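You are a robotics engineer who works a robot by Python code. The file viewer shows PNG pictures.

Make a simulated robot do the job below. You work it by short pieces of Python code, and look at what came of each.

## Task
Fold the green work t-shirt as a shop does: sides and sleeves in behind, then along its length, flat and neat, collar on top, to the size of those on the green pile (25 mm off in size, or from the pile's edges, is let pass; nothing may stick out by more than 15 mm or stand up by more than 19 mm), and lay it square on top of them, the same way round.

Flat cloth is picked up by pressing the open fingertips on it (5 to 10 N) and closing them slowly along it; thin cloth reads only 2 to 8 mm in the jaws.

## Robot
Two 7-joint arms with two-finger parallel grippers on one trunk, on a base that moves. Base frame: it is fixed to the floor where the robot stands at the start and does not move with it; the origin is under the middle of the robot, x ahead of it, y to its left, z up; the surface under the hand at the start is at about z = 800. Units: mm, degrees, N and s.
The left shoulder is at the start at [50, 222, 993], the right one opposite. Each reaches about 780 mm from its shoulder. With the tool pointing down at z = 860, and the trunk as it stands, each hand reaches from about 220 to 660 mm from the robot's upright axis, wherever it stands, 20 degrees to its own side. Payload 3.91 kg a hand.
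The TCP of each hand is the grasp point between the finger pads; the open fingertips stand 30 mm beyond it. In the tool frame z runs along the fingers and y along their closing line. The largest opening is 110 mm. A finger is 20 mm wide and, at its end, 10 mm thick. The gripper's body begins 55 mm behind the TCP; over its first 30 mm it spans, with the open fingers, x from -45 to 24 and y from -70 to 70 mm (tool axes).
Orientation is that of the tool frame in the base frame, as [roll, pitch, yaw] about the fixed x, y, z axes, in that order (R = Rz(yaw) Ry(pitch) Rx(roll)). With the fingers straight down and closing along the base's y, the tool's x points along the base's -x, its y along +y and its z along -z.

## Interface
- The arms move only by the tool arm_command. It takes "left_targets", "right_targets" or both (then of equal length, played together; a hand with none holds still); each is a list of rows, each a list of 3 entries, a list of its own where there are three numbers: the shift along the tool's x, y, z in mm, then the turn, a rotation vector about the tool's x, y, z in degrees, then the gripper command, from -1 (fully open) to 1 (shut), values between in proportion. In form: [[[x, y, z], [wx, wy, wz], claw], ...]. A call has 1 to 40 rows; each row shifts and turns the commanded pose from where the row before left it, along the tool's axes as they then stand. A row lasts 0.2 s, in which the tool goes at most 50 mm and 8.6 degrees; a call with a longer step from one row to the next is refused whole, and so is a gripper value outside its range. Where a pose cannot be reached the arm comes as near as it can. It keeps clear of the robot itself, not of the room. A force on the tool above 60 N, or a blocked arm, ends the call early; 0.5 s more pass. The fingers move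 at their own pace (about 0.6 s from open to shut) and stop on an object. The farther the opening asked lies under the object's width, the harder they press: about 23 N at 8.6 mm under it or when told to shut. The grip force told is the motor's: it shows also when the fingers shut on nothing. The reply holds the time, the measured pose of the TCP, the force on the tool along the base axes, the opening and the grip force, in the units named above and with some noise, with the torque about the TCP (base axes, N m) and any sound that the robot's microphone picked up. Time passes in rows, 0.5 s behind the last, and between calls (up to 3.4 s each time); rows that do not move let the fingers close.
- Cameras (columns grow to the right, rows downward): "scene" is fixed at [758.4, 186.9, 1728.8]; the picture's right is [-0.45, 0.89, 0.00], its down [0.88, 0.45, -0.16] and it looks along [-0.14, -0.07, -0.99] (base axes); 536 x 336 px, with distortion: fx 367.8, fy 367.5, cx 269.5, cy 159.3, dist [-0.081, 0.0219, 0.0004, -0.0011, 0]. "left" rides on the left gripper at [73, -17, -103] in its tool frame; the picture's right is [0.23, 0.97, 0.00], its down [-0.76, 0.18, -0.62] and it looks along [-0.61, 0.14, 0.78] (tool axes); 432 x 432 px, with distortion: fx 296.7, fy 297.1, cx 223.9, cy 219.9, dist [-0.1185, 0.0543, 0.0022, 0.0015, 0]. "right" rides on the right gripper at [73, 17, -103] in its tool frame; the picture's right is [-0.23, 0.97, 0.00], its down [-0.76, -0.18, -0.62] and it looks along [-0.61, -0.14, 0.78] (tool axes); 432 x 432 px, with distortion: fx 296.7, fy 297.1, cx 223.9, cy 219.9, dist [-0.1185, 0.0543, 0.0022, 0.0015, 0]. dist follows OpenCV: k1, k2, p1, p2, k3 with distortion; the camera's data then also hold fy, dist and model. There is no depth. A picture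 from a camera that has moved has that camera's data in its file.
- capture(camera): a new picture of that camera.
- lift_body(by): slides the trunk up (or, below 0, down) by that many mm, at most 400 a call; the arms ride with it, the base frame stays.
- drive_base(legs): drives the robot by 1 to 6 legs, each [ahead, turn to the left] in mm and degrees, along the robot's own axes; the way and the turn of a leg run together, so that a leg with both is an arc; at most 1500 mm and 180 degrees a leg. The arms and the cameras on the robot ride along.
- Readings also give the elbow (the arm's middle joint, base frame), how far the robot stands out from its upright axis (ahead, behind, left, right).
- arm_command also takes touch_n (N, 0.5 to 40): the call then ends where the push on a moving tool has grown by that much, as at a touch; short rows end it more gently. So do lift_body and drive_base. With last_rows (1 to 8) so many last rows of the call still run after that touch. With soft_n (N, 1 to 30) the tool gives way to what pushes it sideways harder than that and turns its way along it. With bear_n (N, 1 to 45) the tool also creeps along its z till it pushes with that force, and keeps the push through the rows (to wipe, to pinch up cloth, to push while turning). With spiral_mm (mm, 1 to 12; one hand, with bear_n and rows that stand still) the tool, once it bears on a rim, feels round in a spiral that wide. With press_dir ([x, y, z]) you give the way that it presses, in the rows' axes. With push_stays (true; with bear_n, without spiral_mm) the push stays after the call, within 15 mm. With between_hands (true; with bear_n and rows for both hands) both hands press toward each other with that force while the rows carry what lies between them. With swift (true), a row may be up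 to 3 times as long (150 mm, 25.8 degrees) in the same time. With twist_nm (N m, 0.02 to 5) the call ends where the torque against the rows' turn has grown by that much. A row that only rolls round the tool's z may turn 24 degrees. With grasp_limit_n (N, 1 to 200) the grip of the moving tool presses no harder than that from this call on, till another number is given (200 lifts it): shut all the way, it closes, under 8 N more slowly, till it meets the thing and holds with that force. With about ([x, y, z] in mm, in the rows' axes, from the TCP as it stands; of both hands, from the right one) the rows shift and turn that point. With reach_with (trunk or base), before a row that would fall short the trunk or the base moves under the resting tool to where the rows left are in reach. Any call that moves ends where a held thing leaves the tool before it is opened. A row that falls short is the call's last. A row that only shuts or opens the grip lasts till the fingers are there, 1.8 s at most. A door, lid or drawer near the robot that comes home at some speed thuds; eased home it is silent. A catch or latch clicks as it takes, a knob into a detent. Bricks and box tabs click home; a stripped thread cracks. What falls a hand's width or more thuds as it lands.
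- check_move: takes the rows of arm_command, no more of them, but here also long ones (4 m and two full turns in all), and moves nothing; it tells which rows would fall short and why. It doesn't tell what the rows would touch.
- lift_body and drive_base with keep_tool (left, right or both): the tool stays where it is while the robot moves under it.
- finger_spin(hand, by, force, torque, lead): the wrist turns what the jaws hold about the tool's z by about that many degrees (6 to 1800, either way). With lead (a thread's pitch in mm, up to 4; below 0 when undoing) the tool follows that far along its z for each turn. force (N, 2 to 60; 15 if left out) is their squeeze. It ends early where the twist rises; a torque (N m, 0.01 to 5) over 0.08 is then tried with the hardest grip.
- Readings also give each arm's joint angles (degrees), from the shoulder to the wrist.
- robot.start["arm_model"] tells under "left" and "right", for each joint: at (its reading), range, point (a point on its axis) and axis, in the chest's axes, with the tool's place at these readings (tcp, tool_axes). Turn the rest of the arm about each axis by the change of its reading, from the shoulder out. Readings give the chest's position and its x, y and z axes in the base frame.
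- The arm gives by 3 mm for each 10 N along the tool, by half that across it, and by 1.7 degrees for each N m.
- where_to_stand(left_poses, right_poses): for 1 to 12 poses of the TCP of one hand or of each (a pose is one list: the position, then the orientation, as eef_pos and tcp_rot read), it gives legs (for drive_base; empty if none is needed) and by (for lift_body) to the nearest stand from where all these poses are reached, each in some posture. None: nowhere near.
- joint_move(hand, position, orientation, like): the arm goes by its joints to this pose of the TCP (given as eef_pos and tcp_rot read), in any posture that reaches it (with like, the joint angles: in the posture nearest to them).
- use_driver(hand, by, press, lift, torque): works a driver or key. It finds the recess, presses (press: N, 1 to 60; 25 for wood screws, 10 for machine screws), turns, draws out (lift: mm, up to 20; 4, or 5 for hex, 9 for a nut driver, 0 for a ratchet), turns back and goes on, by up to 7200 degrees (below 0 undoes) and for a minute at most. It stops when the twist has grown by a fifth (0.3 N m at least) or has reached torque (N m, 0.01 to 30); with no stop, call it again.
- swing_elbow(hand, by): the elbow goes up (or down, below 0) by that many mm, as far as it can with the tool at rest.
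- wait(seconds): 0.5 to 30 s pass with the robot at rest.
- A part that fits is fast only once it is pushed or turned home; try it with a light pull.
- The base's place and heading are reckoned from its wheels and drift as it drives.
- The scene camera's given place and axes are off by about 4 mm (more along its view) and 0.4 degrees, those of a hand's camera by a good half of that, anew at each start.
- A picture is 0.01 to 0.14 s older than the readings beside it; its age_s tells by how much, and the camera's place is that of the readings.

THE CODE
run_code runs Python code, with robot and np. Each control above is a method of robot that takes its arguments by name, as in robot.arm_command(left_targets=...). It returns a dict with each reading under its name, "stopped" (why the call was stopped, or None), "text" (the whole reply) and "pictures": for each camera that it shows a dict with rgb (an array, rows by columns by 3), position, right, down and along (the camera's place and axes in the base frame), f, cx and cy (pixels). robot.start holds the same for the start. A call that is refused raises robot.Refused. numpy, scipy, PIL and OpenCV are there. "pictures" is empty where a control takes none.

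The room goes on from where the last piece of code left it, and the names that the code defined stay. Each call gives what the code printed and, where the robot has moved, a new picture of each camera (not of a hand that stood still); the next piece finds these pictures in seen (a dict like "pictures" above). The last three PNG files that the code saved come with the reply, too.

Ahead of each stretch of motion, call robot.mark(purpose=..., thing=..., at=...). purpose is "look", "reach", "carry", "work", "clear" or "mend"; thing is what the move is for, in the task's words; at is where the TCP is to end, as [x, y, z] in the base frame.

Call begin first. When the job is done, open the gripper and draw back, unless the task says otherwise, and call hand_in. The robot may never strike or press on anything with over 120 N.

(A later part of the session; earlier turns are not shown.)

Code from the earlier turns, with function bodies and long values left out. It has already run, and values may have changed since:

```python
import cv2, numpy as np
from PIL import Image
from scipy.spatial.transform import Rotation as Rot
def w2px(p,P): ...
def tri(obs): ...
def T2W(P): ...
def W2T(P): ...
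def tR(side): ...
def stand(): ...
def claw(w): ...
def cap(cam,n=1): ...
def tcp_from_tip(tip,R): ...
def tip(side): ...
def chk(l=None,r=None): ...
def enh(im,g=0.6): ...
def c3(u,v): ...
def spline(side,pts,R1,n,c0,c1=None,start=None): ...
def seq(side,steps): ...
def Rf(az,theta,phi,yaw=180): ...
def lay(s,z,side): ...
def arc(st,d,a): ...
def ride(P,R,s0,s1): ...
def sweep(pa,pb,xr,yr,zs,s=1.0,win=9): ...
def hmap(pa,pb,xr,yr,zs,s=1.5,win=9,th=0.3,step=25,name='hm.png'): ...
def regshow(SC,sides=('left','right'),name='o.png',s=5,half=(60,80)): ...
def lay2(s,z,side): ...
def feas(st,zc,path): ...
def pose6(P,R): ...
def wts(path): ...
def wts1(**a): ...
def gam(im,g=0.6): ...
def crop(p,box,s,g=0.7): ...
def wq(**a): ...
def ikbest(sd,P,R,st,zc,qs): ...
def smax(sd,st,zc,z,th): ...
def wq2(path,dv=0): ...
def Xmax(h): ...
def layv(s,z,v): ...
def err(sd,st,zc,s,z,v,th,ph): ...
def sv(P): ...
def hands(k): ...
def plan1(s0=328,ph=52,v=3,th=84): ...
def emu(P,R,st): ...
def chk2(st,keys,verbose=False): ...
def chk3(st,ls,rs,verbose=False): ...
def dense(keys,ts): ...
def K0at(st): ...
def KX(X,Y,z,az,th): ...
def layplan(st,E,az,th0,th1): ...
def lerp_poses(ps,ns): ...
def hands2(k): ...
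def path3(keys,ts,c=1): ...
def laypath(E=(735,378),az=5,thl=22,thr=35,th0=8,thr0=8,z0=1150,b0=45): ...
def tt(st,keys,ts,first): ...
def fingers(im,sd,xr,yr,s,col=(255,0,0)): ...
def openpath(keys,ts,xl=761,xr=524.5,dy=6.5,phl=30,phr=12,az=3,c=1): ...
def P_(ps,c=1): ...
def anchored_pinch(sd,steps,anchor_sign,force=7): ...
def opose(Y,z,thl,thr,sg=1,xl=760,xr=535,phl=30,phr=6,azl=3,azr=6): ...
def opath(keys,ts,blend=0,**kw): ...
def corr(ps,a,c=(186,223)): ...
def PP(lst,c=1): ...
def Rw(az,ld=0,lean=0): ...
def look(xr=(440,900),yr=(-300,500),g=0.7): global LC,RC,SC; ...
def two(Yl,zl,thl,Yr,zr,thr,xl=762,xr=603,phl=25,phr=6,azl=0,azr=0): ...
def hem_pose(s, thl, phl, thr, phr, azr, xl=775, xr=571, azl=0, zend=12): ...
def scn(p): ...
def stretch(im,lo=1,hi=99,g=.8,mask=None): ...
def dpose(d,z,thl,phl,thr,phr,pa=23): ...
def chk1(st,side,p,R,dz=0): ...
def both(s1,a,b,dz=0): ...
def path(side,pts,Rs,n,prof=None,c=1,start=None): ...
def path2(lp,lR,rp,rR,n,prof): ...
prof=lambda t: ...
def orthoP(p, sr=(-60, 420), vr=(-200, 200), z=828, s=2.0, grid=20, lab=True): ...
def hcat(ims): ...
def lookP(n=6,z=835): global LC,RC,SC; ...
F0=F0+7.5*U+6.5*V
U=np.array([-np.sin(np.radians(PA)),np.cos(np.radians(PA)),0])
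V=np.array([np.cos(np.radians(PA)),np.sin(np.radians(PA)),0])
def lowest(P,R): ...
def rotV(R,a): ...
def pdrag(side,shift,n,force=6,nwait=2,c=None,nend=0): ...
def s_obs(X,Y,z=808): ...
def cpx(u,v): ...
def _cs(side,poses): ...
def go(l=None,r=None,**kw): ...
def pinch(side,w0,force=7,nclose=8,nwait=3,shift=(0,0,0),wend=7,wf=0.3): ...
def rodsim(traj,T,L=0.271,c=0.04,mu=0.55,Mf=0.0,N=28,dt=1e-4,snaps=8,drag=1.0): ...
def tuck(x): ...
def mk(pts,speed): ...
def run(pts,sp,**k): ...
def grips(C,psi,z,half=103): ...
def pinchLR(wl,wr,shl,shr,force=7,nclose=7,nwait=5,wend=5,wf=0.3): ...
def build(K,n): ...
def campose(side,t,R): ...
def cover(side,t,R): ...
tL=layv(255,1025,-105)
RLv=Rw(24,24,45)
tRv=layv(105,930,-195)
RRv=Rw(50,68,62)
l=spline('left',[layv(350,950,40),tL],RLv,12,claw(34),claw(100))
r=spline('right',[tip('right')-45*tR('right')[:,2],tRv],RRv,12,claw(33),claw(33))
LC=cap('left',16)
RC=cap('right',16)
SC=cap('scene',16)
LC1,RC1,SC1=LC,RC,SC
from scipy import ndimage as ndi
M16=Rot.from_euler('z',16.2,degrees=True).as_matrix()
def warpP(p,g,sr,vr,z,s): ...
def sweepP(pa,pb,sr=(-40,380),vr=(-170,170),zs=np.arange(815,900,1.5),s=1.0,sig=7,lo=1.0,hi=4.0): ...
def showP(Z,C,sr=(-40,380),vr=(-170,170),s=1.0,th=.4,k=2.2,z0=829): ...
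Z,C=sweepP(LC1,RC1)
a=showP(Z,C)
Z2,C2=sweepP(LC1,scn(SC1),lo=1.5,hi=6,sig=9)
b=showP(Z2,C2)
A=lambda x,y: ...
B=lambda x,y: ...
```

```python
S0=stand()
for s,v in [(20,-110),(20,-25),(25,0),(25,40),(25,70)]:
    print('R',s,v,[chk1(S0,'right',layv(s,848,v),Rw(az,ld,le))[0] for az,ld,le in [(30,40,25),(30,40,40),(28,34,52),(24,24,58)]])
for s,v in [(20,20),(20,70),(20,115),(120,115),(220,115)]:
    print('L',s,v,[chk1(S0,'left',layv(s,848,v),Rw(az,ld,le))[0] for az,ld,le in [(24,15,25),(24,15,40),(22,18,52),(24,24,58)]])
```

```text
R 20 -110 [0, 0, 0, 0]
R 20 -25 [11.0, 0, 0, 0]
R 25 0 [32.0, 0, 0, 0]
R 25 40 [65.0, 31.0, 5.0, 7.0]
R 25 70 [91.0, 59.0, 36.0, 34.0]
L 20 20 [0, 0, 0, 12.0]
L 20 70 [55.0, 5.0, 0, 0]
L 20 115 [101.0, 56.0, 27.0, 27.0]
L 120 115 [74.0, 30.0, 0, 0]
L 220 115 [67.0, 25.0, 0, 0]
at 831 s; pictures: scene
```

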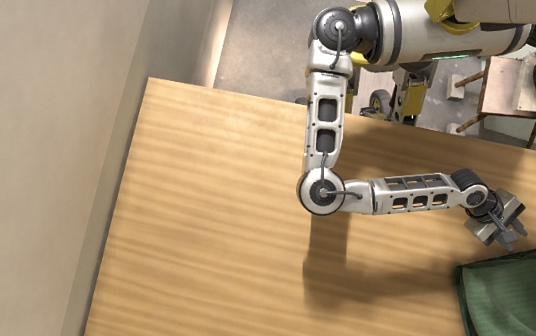

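```python
RP=Rw(26,30,44)
r=spline('right',[layv(45,925,-90),layv(18,895,-30),layv(17,858,-26)],RP,14,claw(33),claw(12))
robot.mark(purpose='work',thing='fold of the t-shirt',at=T2W(tcp_from_tip(layv(24,848,-5),RP)).tolist())
if chk(None,r+[(tcp_from_tip(layv(24,842,-5),RP),RP,claw(12))]):
    o=go(None,r)
    o=pdrag('right',U*7+V*20,5,force=7,nwait=6,c=claw(12),nend=2)
    print(sv(tip('right')).round(1))
    lookP(z=845)
```

```text
R (np.float64(27.3), np.float64(3.06))
every row is in reach
stopped: None t 834.4
  left [ 723.3  678.9 1046.3] F [2.2 0.7 0.4] w 99.5 gf 0.1 elb [ 343.  732. 1112.] q [ 104.   62.  -86.  106.   66.  -74. -128.]
  right [892.2 492.1 881. ] F [-2.7  0.3  2.5] w 12.5 gf 0.0 elb [ 680.  155. 1048.] q [  85.   -5.  -94.   51. -128.   55.   62.]
  stand [297.6 216.6  18.3] chest [226.1, 291.6, 1074.8]
stopped: None t 837.6
  left [ 722.8  678.7 1046.5] F [2.5 0.7 0.3] w 99.5 gf 0.1 elb [ 343.  732. 1112.] q [ 104.   62.  -87.  106.   66.  -74. -128.]
  right [907.3 507.4 871.7] F [-3.9 -1.6  7.3] w 10.9 gf 0.6 elb [ 661.  186. 1040.] q [  83.  -12.  -93.   37. -125.   50.   54.]
  stand [297.6 216.6  18.3] chest [225.6, 291.4, 1074.8]
[ 25.1  -6.  850.3]
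at 838 s; pictures: scene, right, b.png, a.png, c.png
```

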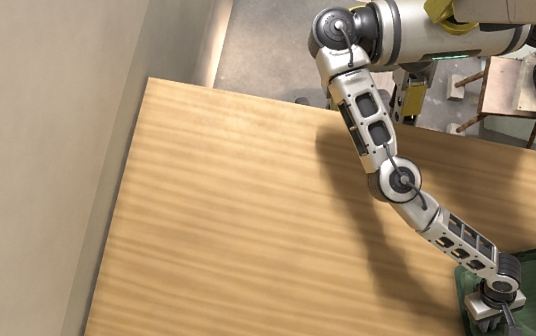

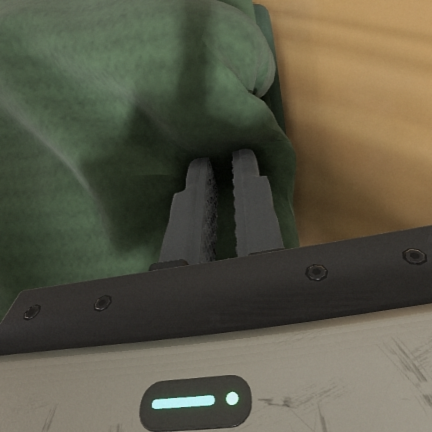

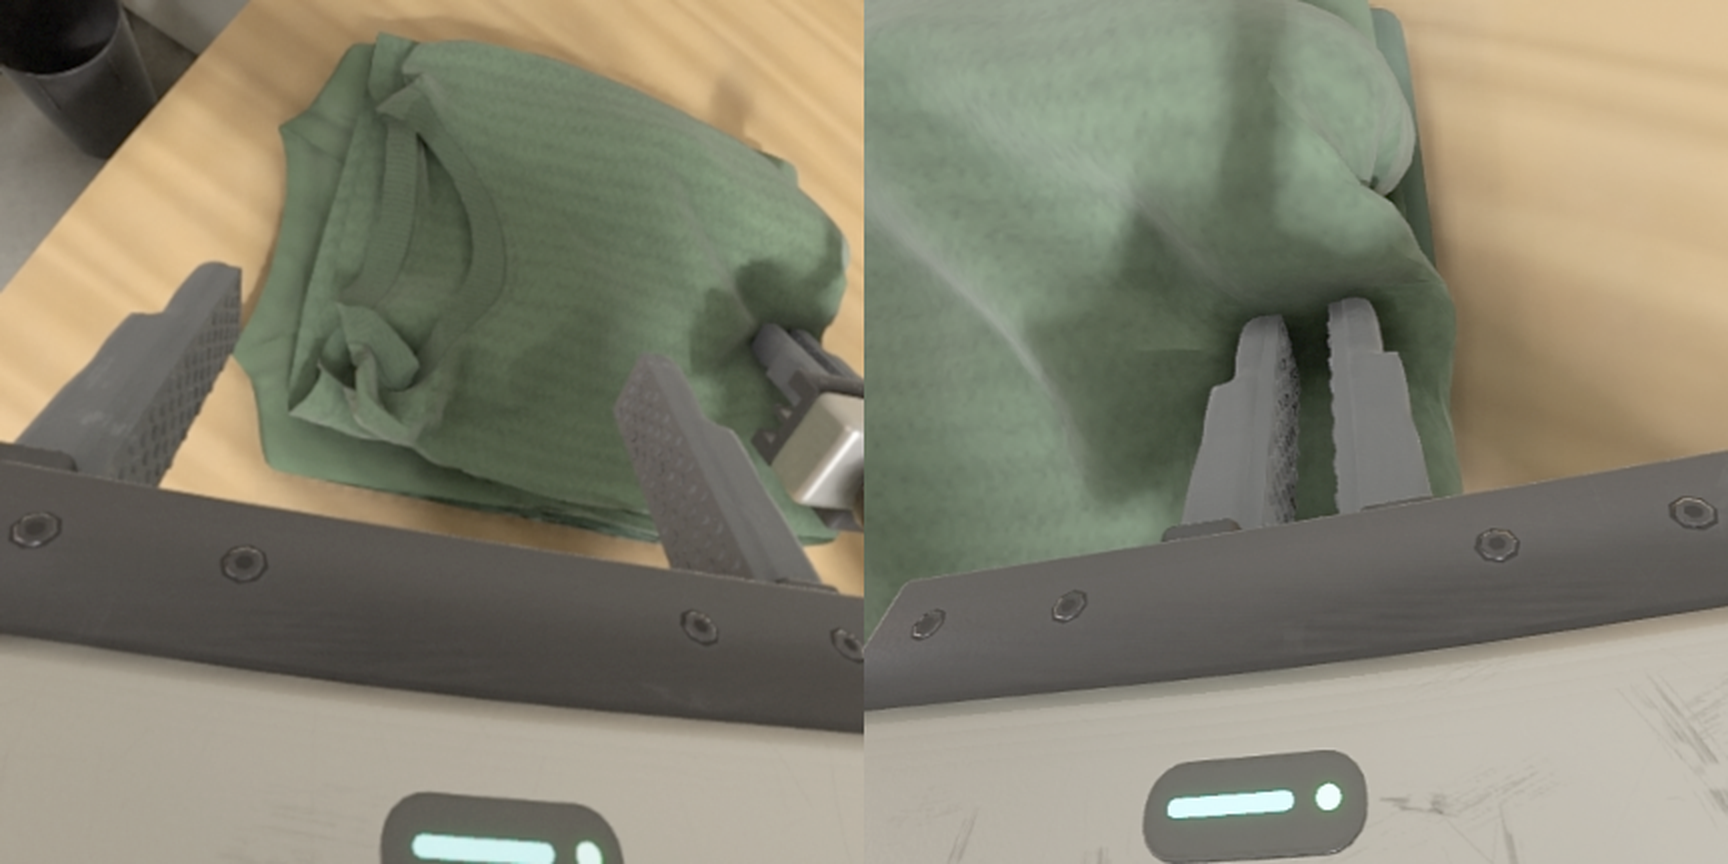

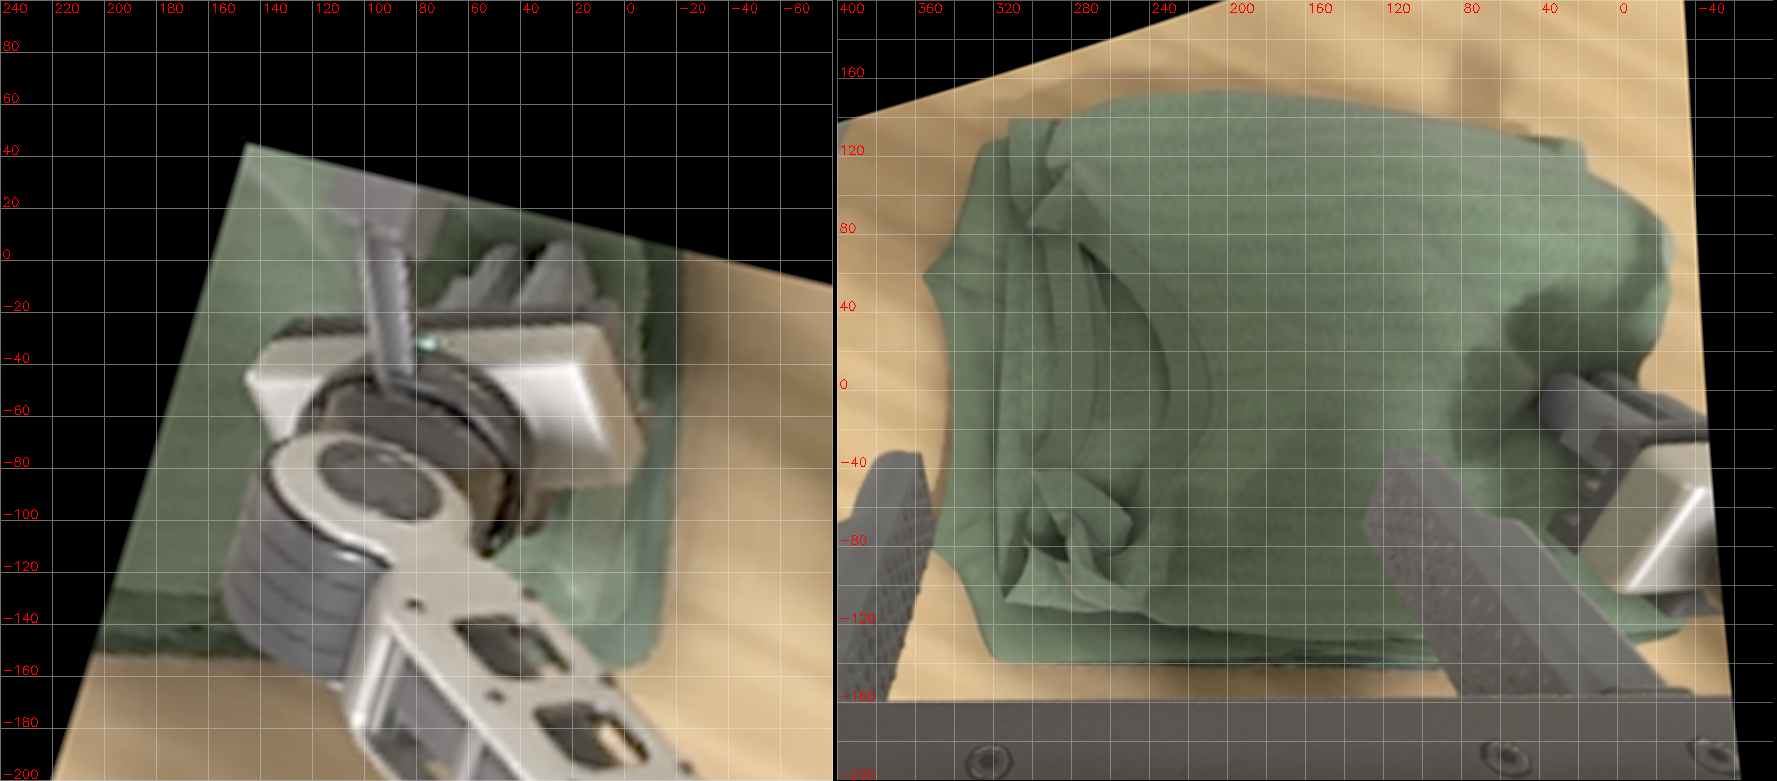

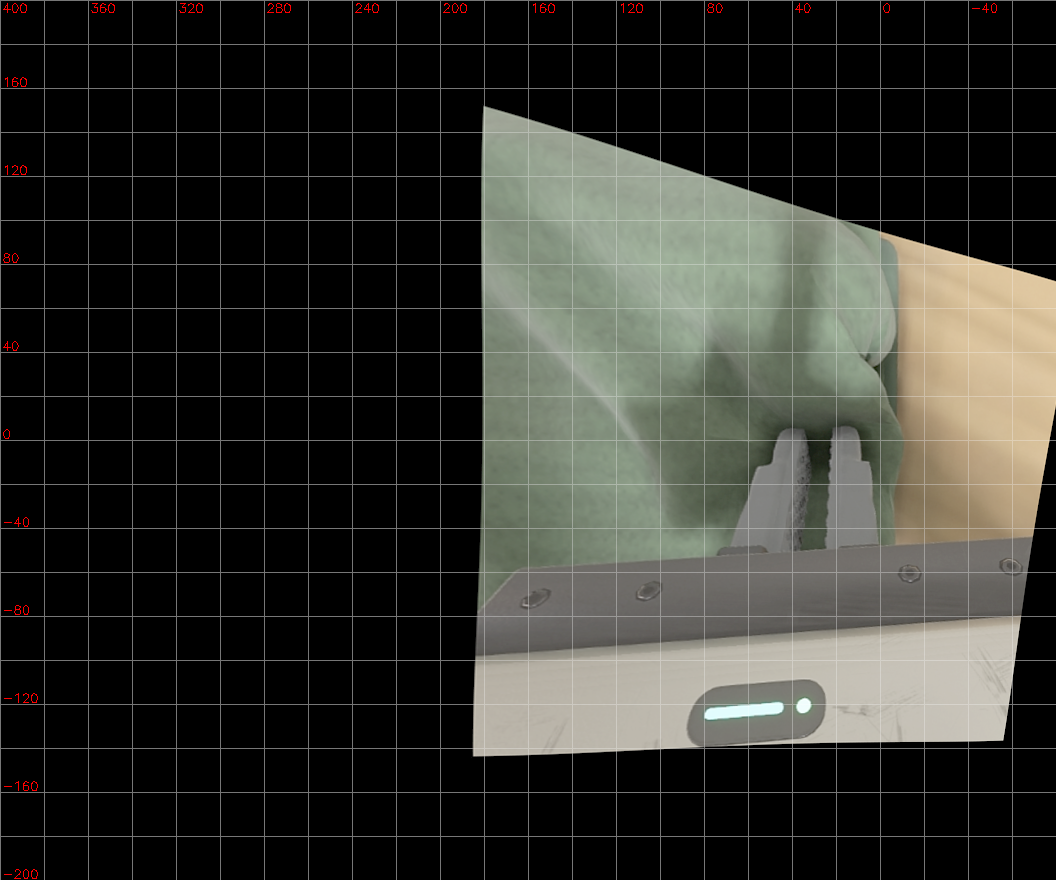

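```python
RN=Rw(78,45,10);tN=layv(266,918,-66)
l=spline('left',[layv(262,975,-80),tN],RN,12,claw(99),claw(30))
print(chk1(stand(),'left',layv(345,850,-65),Rw(12,35,18)))
if chk(l):
    robot.mark(purpose='reach',thing='near neck tip of the t-shirt',at=T2W(tcp_from_tip(layv(266,862,-66),RN)).tolist())
    o=go(l);LC=cap('left',8);LC2=LC
    Image.fromarray(enh(LC['rgb'][0:290,60:400],.75)).resize((1530,1305),Image.LANCZOS).save('a.png')
    Image.fromarray(hcat([gam(orthoP(p,sr=(200,370),vr=(-150,10),z=866,s=4.5,grid=10),.7) for p in (LC1,LC2)])).save('b.png')
    print(sv(W2T(LC['position'])).round())
```

```text
(0, '')
L (np.float64(11.4), np.float64(6.27))
every row is in reach
stopped: None t 844.7
  left [769.3 710.1 947.5] F [-0.5  0.1  1.2] w 29.6 gf 0.0 elb [ 460.  679. 1097.] q [  95.   38.  -87.   58.   83.  -90. -100.]
  right [907.4 507.4 871.7] F [-4.5 -0.7  7.2] w 10.9 gf 1.5 elb [ 662.  186. 1039.] q [  83.  -12.  -93.   37. -125.   50.   54.]
  stand [297.6 216.6  18.3] chest [225.7, 291.3, 1073.3]
[ 327.  -60. 1059.]
at 845 s; pictures: scene, left, a.png, b.png
```

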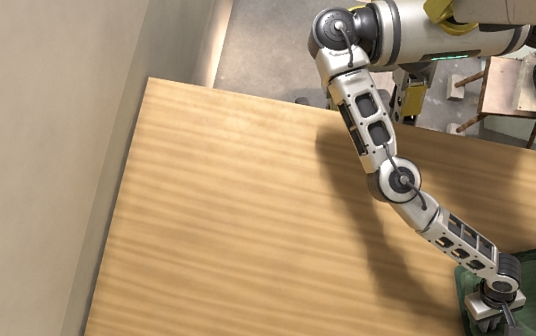

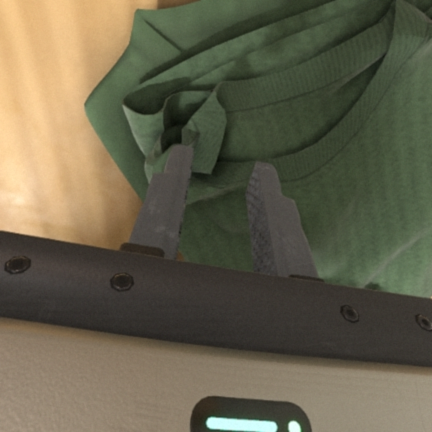

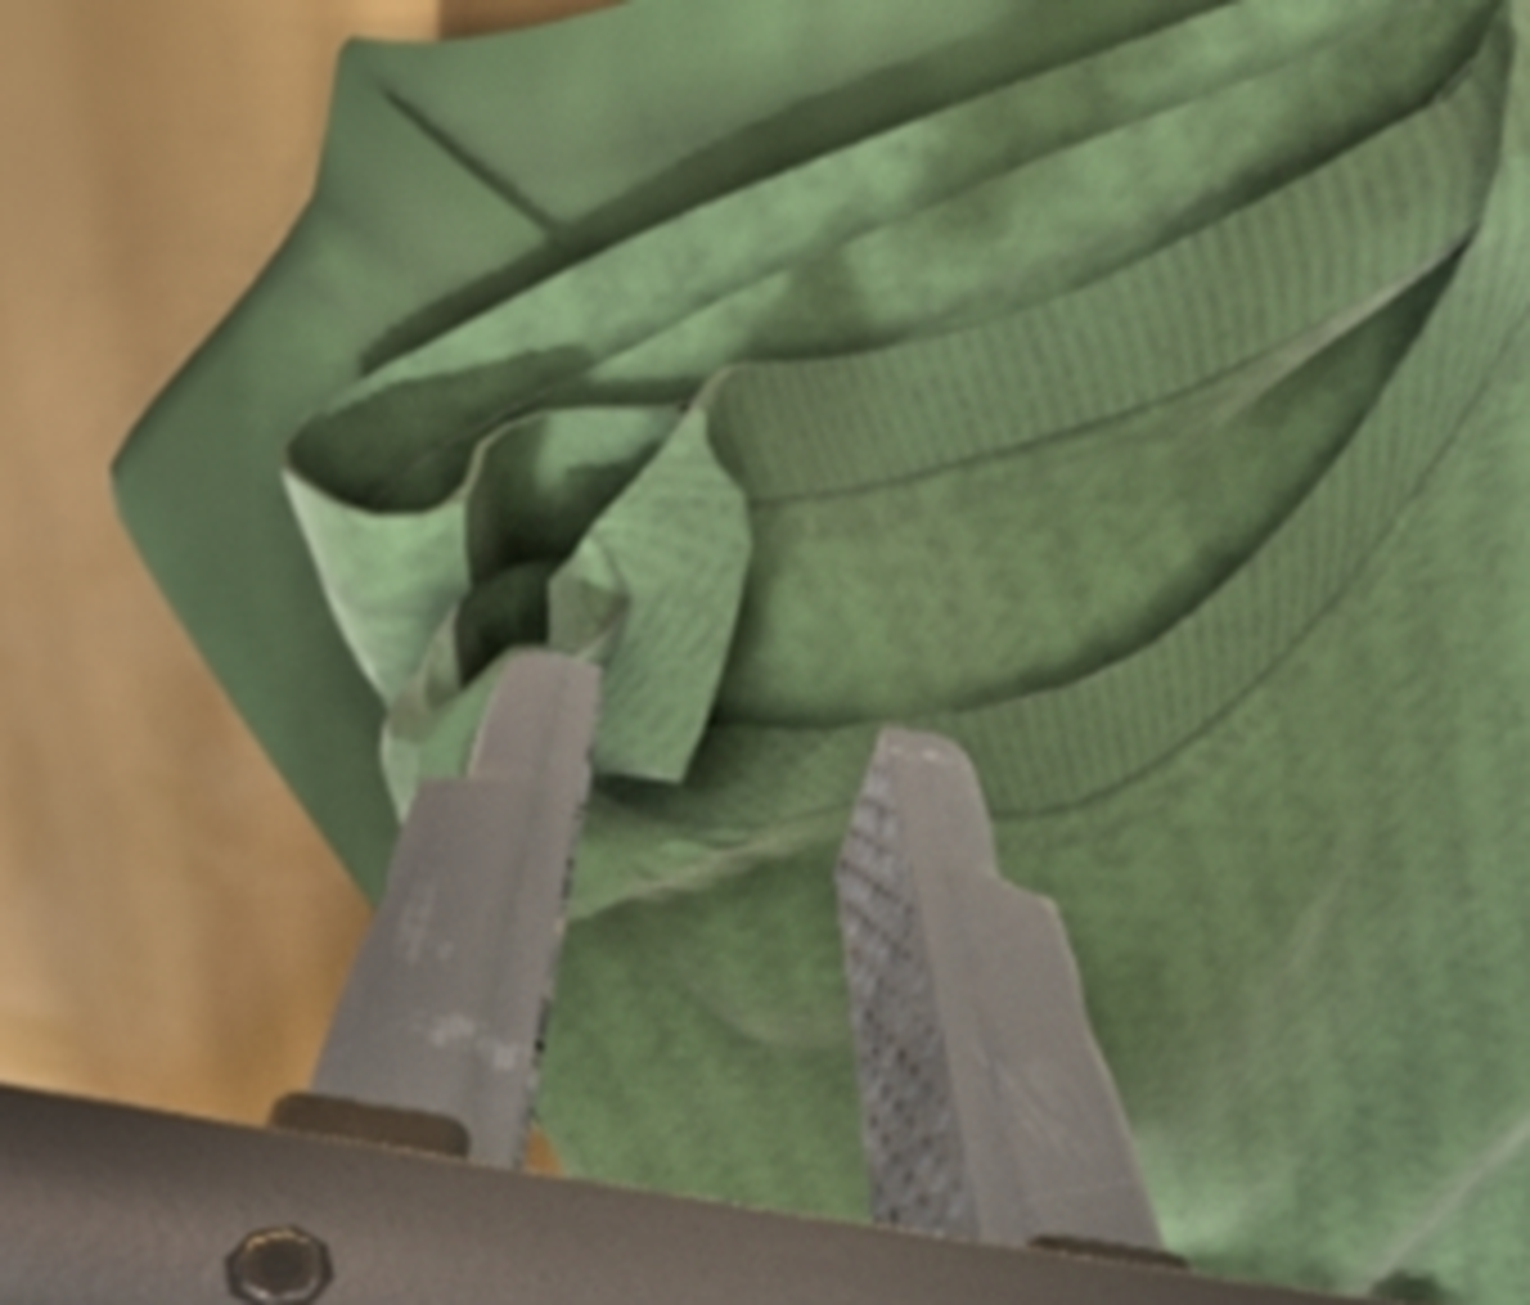

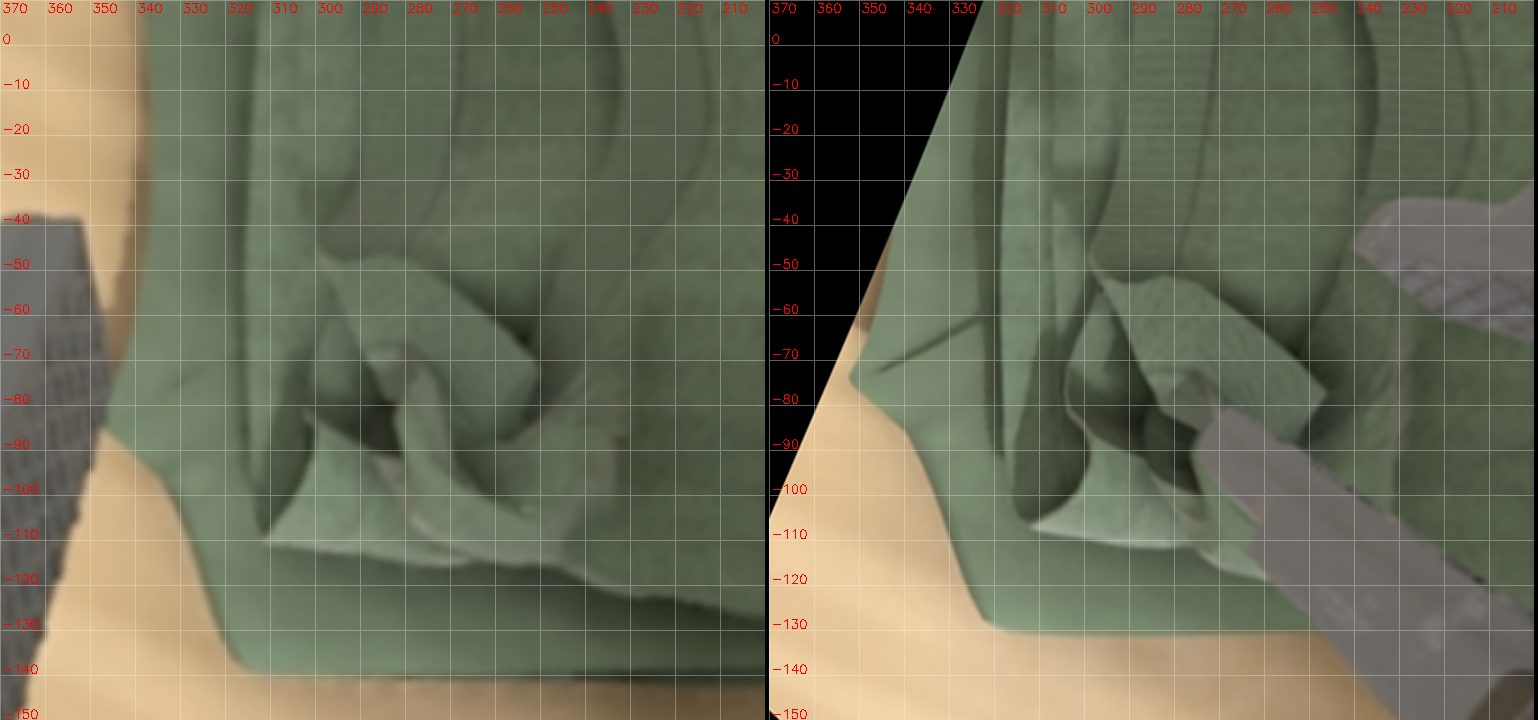

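```python
A=lambda x,y:(LC1,100+x/4.5-.5,y/4.5-.5);D=lambda x,y:(LC2,60+x/4.5-.5,y/4.5-.5)
for nm,o in {'neck tip':[A(495,828),D(683,783)],'band peak':[A(312,675),D(705,405)],'band bend':[A(395,697),D(750,505)],'sh ridge':[A(378,780),D(590,545)],
  'hem corner':[A(203,935),D(285,475)],'hem inner':[A(270,820),D(475,455)],'pile neck tip':[A(75,800),D(345,42)],'pile sh corner':[A(160,1055),D(112,480)],
  'front band low':[A(615,545),D(1330,440)],'far band cross':[A(488,303),D(1470,235)]}.items():
    P,e=tri(o);print(nm,sv(W2T(P)).round(),np.round(e,1))
Z,C=sweepP(LC1,LC2,sig=5,lo=.8,hi=3.5);Image.fromarray(showP(Z,C,th=.35,k=3)).save('a.png')
```

```text
neck tip [251. -76. 878.] [0. 0.]
band peak [298. -52. 884.] [0.8 0.8]
band bend [280. -50. 872.] [2.1 2.1]
sh ridge [282. -71. 871.] [4.4 4.4]
hem corner [ 311. -109.  860.] [0.7 0.7]
hem inner [302. -82. 868.] [0.9 0.9]
pile neck tip [357. -77. 824.] [0.8 0.8]
pile sh corner [ 320. -138.  838.] [0.4 0.4]
front band low [221.  66. 768.] [12.6 12.6]
far band cross [276.  55. 873.] [1.1 1.1]
at 845 s; pictures: a.png
```

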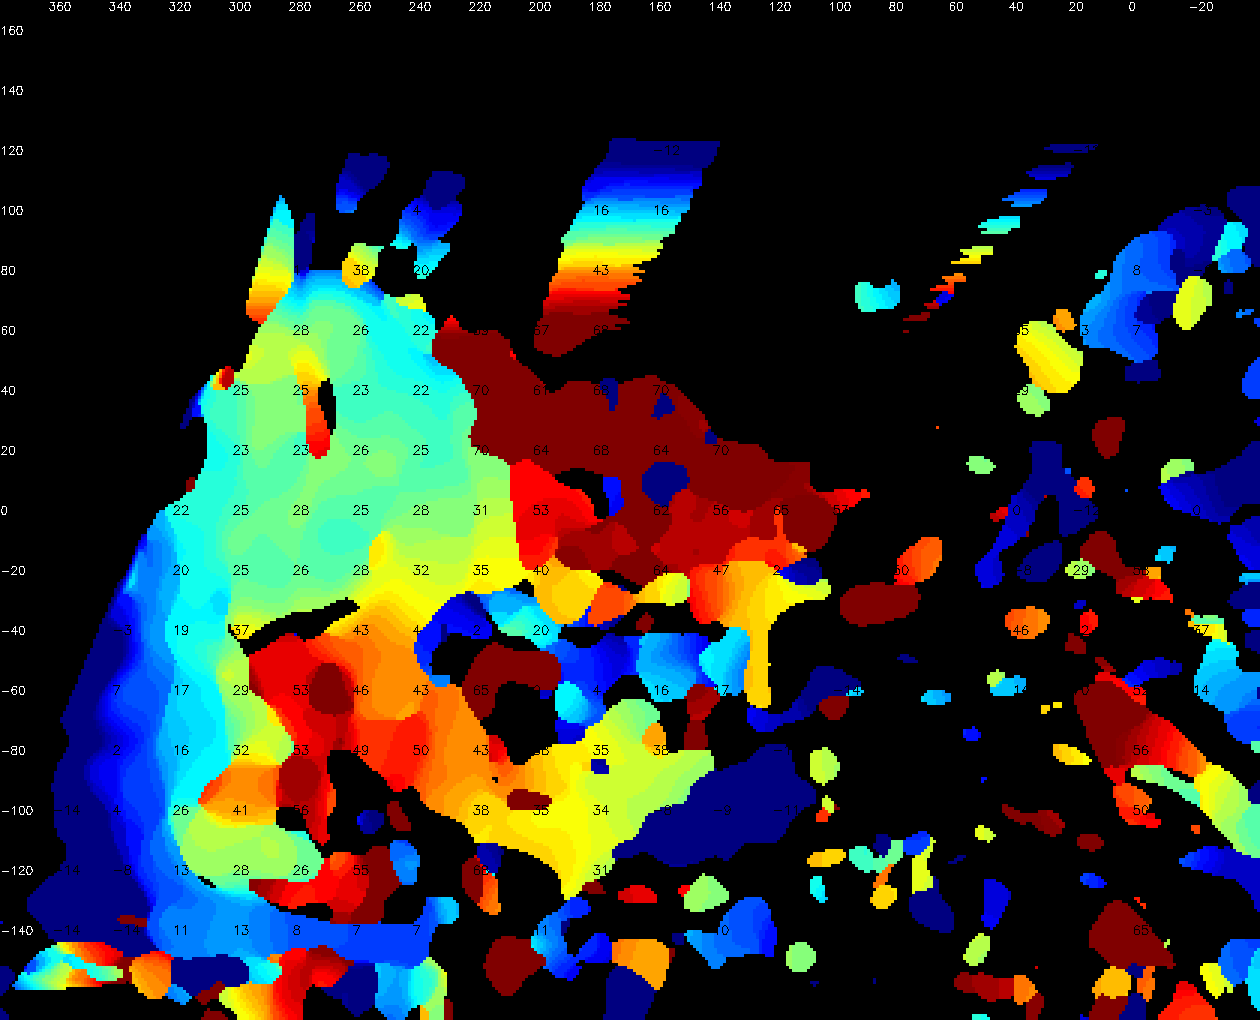

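```python
RS=Rw(112,45,10)
l=seq('left',[(layv(236,895,-76),Rw(100,45,10),4,8),(layv(230,866,-78),RS,3,4),(layv(245,860,-80),RS,2,4),(layv(290,855,-86),RS,6,4),(layv(335,851,-92),RS,6,4),(layv(355,872,-90),RS,3,4),(layv(345,915,-80),RS,3,20)])
if chk(l):
    robot.mark(purpose='work',thing='near shoulder of the t-shirt',at=T2W(tcp_from_tip(layv(345,915,-80),RS)).tolist())
    o=go(l);LC=cap('left',8);LC3=LC;RC=cap('right',4)
    Image.fromarray(np.hstack([gam(LC['rgb'],.7),gam(RC['rgb'],.6)])).resize((1728,864),Image.LANCZOS).save('a.png')
    Image.fromarray(gam(orthoP(LC,sr=(160,390),vr=(-170,100),z=858,s=4,grid=10),.7)).save('b.png')
    print(sv(W2T(LC['position'])).round())
```

```text
L (np.float64(15.1), np.float64(5.42))
every row is in reach
stopped: None t 854.4
  left [725.5 777.7 944.6] F [ 2.2 -0.1 -2.3] w 20.3 gf 0.0 elb [ 421.  704. 1093.] q [ 95.  47. -86.  59.  83. -90. -74.]
  right [907.4 507.4 871.7] F [-5.3 -0.8  7.6] w 10.9 gf 1.1 elb [ 662.  186. 1039.] q [  83.  -12.  -93.   37. -125.   50.   54.]
  stand [297.6 216.6  18.3] chest [225.7, 291.4, 1073.1]
[ 409. -116. 1050.]
at 855 s; pictures: scene, left, a.png, b.png
```

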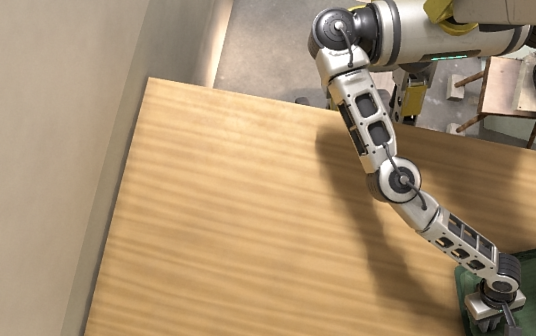

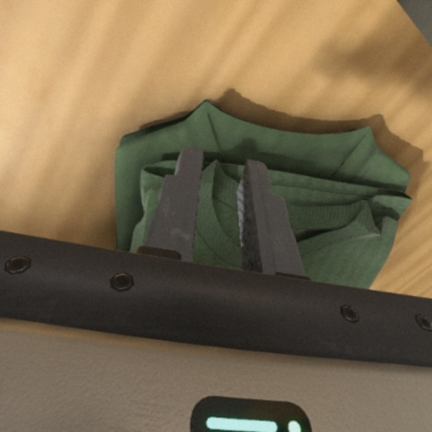

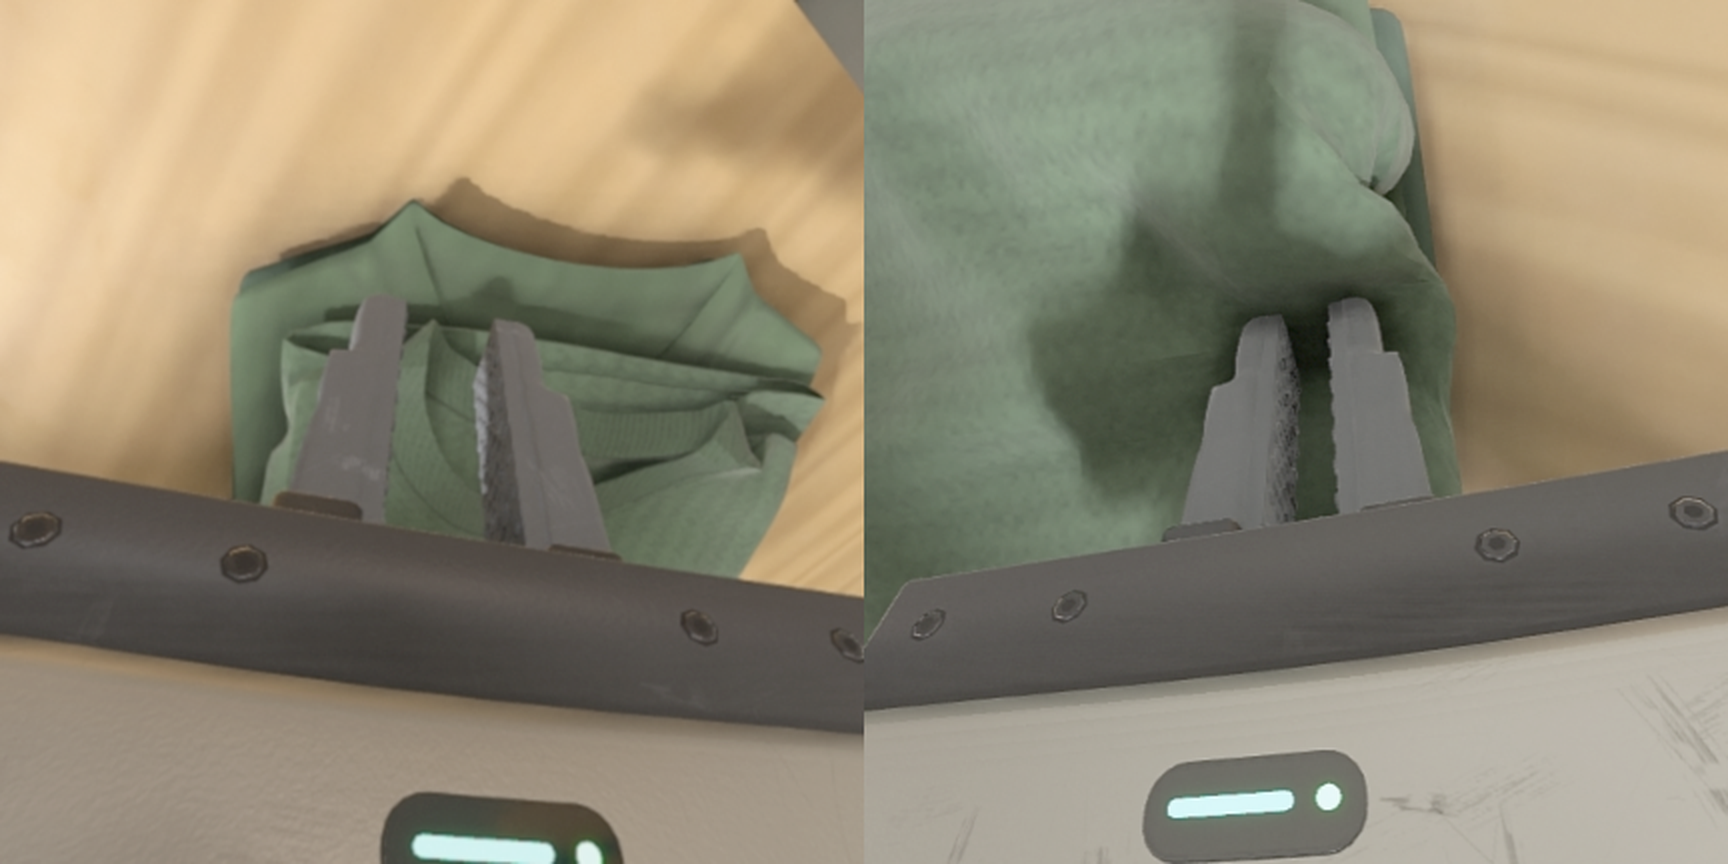

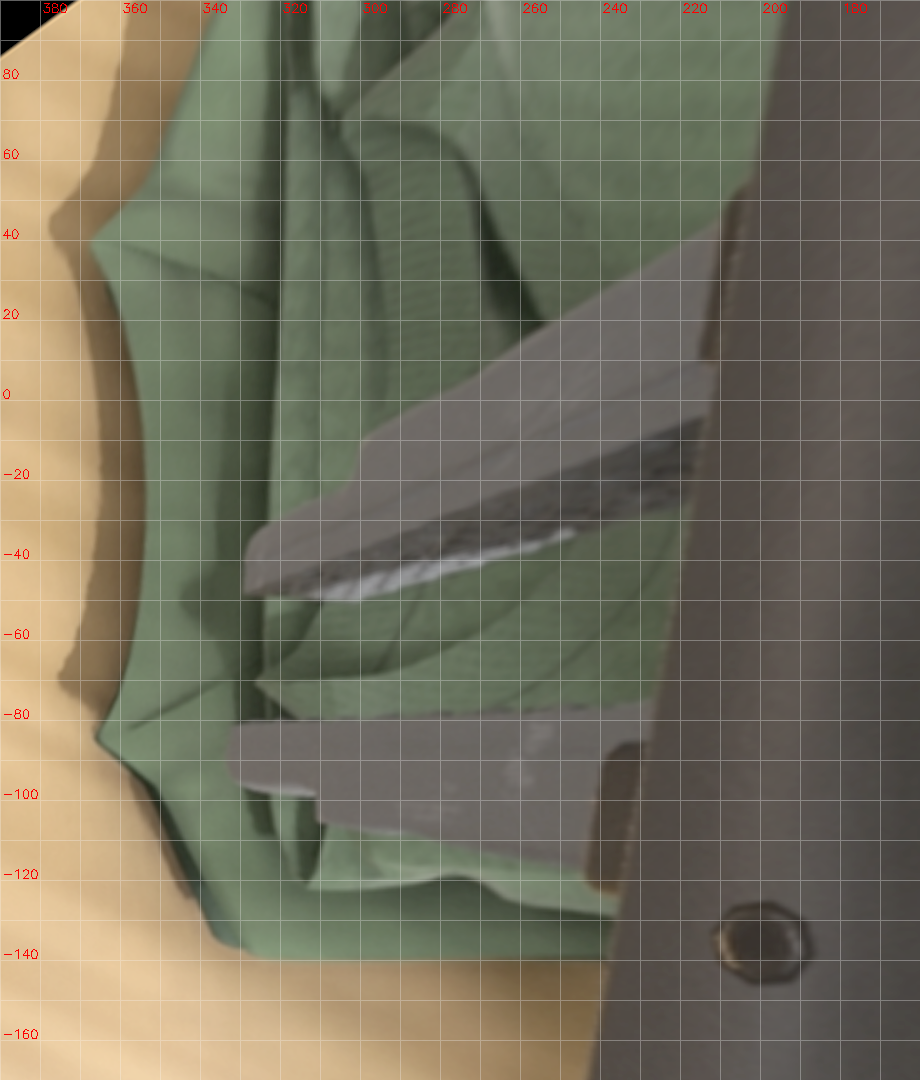

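```python
RF=Rw(34,26,36)
for s,v in [(225,75),(335,85),(335,110)]: print(s,v,[chk1(stand(),'left',layv(s,855,v),Rw(az,ld,le))[0] for az,ld,le in [(34,26,25),(34,26,36),(30,30,45)]])
tF=layv(255,935,0)
l=spline('left',[layv(305,935,-45),tF],RF,14,claw(20),claw(4))
cover('left',tF,RF)
if chk(l):
    robot.mark(purpose='reach',thing='far shoulder of the t-shirt',at=T2W(tcp_from_tip(layv(230,866,75),RF)).tolist())
    o=go(l);LC=cap('left',10);LC4=LC
    Image.fromarray(enh(LC['rgb'][0:290,0:432],.75)).resize((1728,1160),Image.LANCZOS).save('a.png')
    Image.fromarray(hcat([gam(orthoP(p,sr=(170,370),vr=(-20,170),z=860,s=4,grid=10),.7) for p in (LC1,LC4)])).save('b.png')
    print(sv(W2T(LC['position'])).round())
```

```text
225 75 [47.0, 0, 0]
335 85 [67.0, 17.0, 0]
335 110 [97.0, 56.0, 16.0]
left cam [ 281.  -24. 1085.] {'fn': (385, 389), 'ff': (468, 145), 'sn': (53, 313), 'sf': (169, -12), 'nn': (52, 224), 'nf': (113, 52), 'mid': (290, 214), 'mn': (239, 359), 'mf': (337, 72)}
L (np.float64(9.6), np.float64(6.89))
every row is in reach
stopped: None t 860.6
  left [822.4 723.4 959. ] F [ 1.4  0.9 -0.6] w 4.7 gf 0.0 elb [ 435.  696. 1089.] q [  94.   44.  -89.   70.   70.  -65. -134.]
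  right [907.4 507.4 871.6] F [-5.5 -0.7  7.4] w 10.9 gf 1.3 elb [ 662.  186. 1039.] q [  83.  -12.  -93.   37. -125.   50.   54.]
  stand [297.6 216.6  18.3] chest [225.7, 291.4, 1073.3]
[ 282.  -23. 1084.]
at 861 s; pictures: scene, left, a.png, b.png
```

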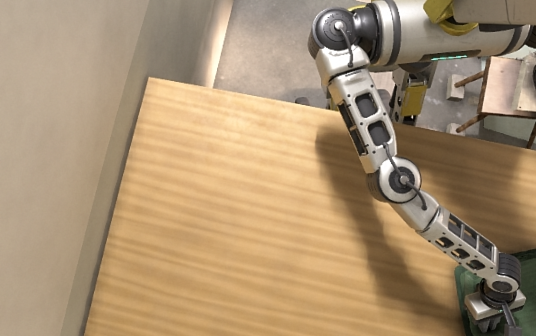

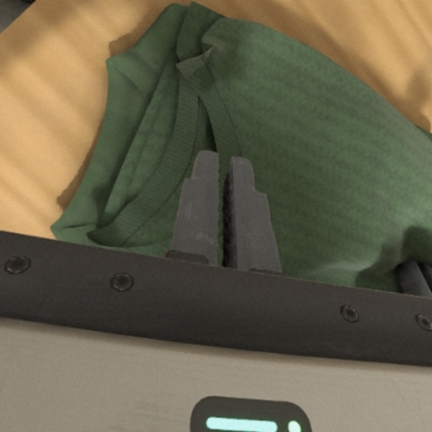

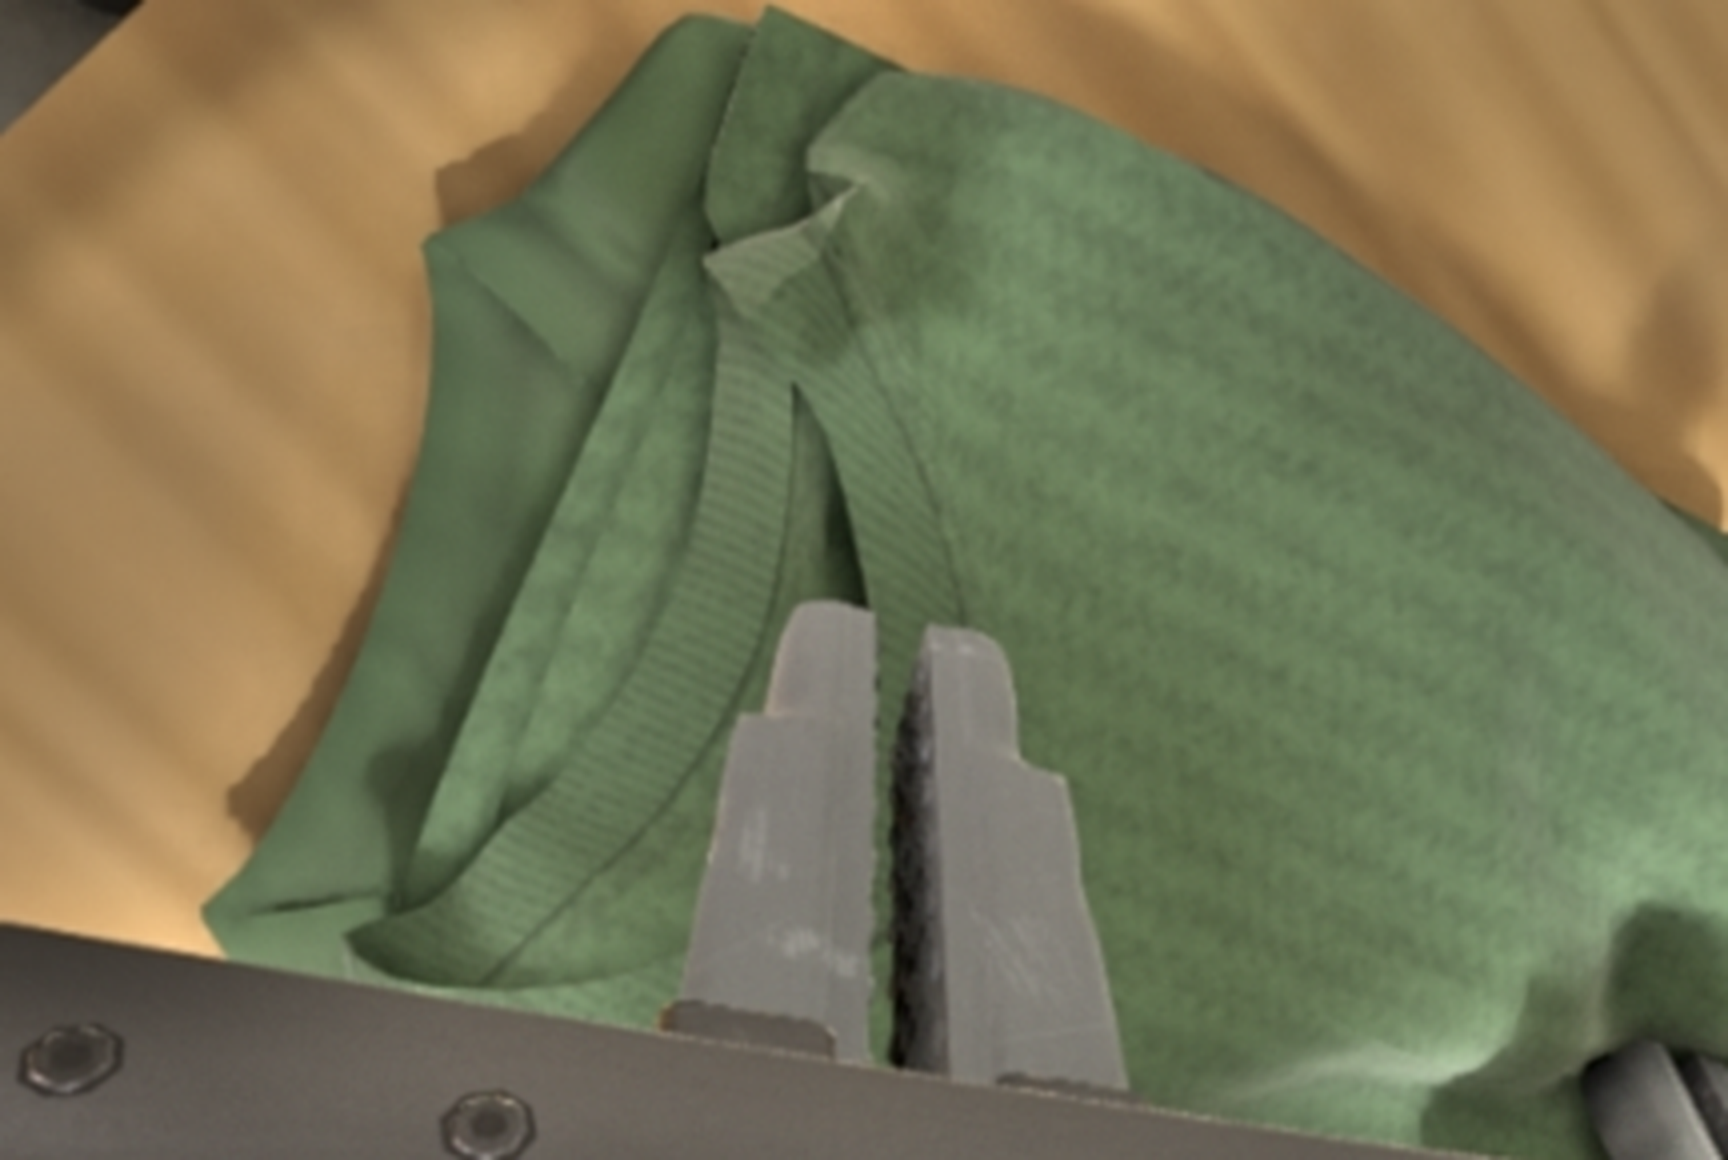

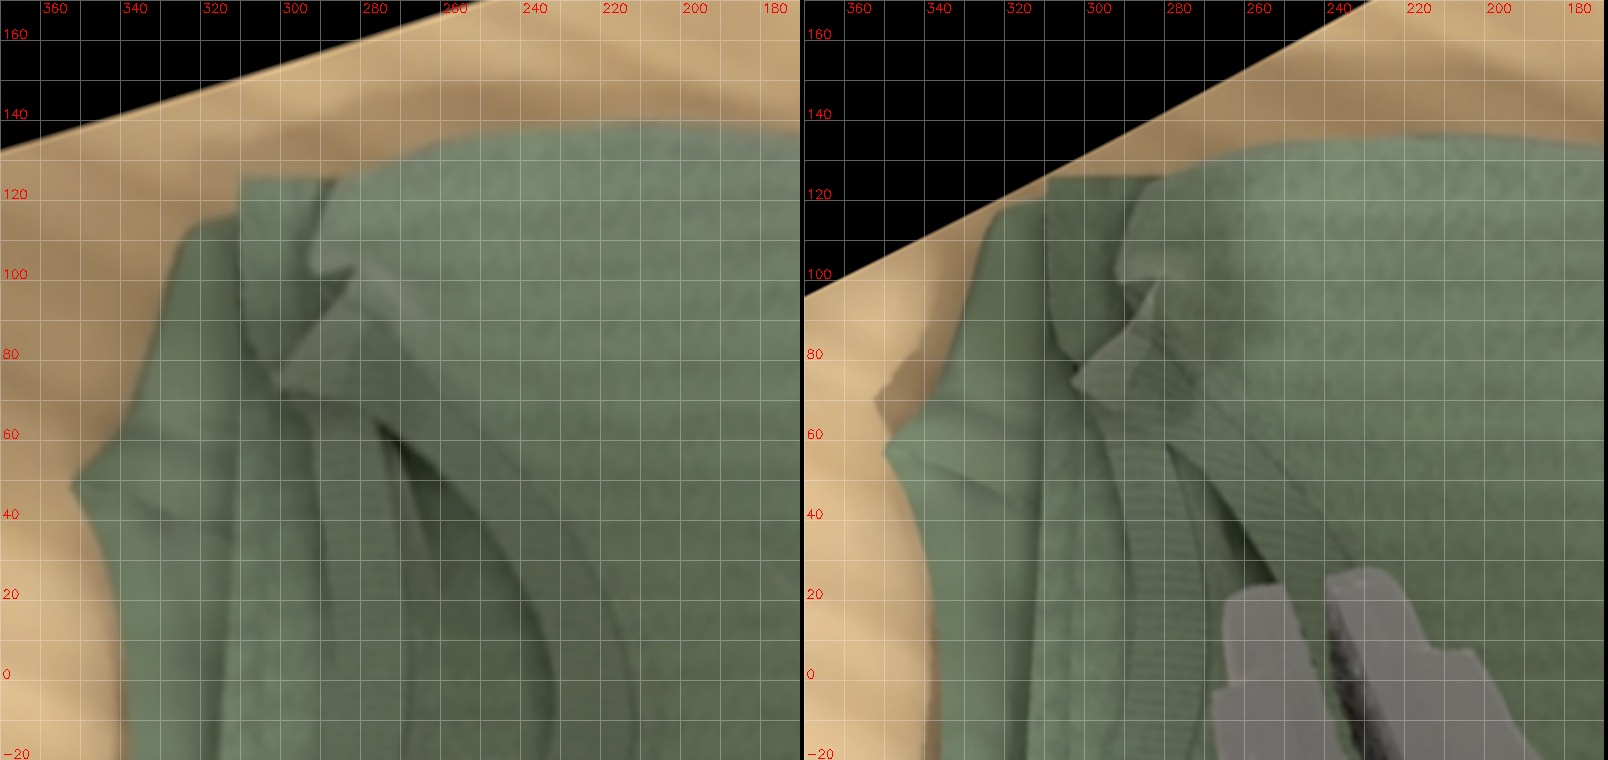

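```python
RC=cap('right',16);RC2=RC
Image.fromarray(enh(RC['rgb'][0:200,130:330],.7)).resize((1200,1200),Image.LANCZOS).save('a.png')
print(sv(W2T(RC['position'])).round())
PTS={'f-60':(0,-60),'f0':(0,0),'f60':(0,60),'f110':(10,110),'far80':(80,125)}
for t,R in [(layv(-105,822,10),Rw(62,50,58)),(layv(-120,825,20),Rw(70,58,60)),(layv(-110,830,0),Rw(65,55,64)),(layv(-140,825,30),Rw(75,65,62))]:
    cover('right',t,R);print(chk1(stand(),'right',t,R),lowest(tcp_from_tip(t,R),R))
```

```text
[ -1. -46. 995.]
right cam [-138.  -56.  956.] {'f-60': (-50, 187), 'f0': (31, 91), 'f60': (98, 16), 'f110': (130, -36), 'far80': (56, -76)}
(0, '') [ -97. -109.  817.]
right cam [-165.  -44.  956.] {'f-60': (-70, 156), 'f0': (22, 78), 'f60': (98, 16), 'f110': (138, -29), 'far80': (80, -68)}
(0, '') [-129.  -98.  817.]
right cam [-158.  -73.  955.] {'f-60': (-16, 160), 'f0': (62, 86), 'f60': (125, 29), 'f110': (158, -9), 'far80': (101, -35)}
(0, '') [-110. -118.  817.]
right cam [-197.  -30.  953.] {'f-60': (-84, 130), 'f0': (11, 66), 'f60': (88, 14), 'f110': (134, -25), 'far80': (90, -61)}
(0, '') [-161.  -87.  815.]
at 861 s; pictures: scene, a.png
```

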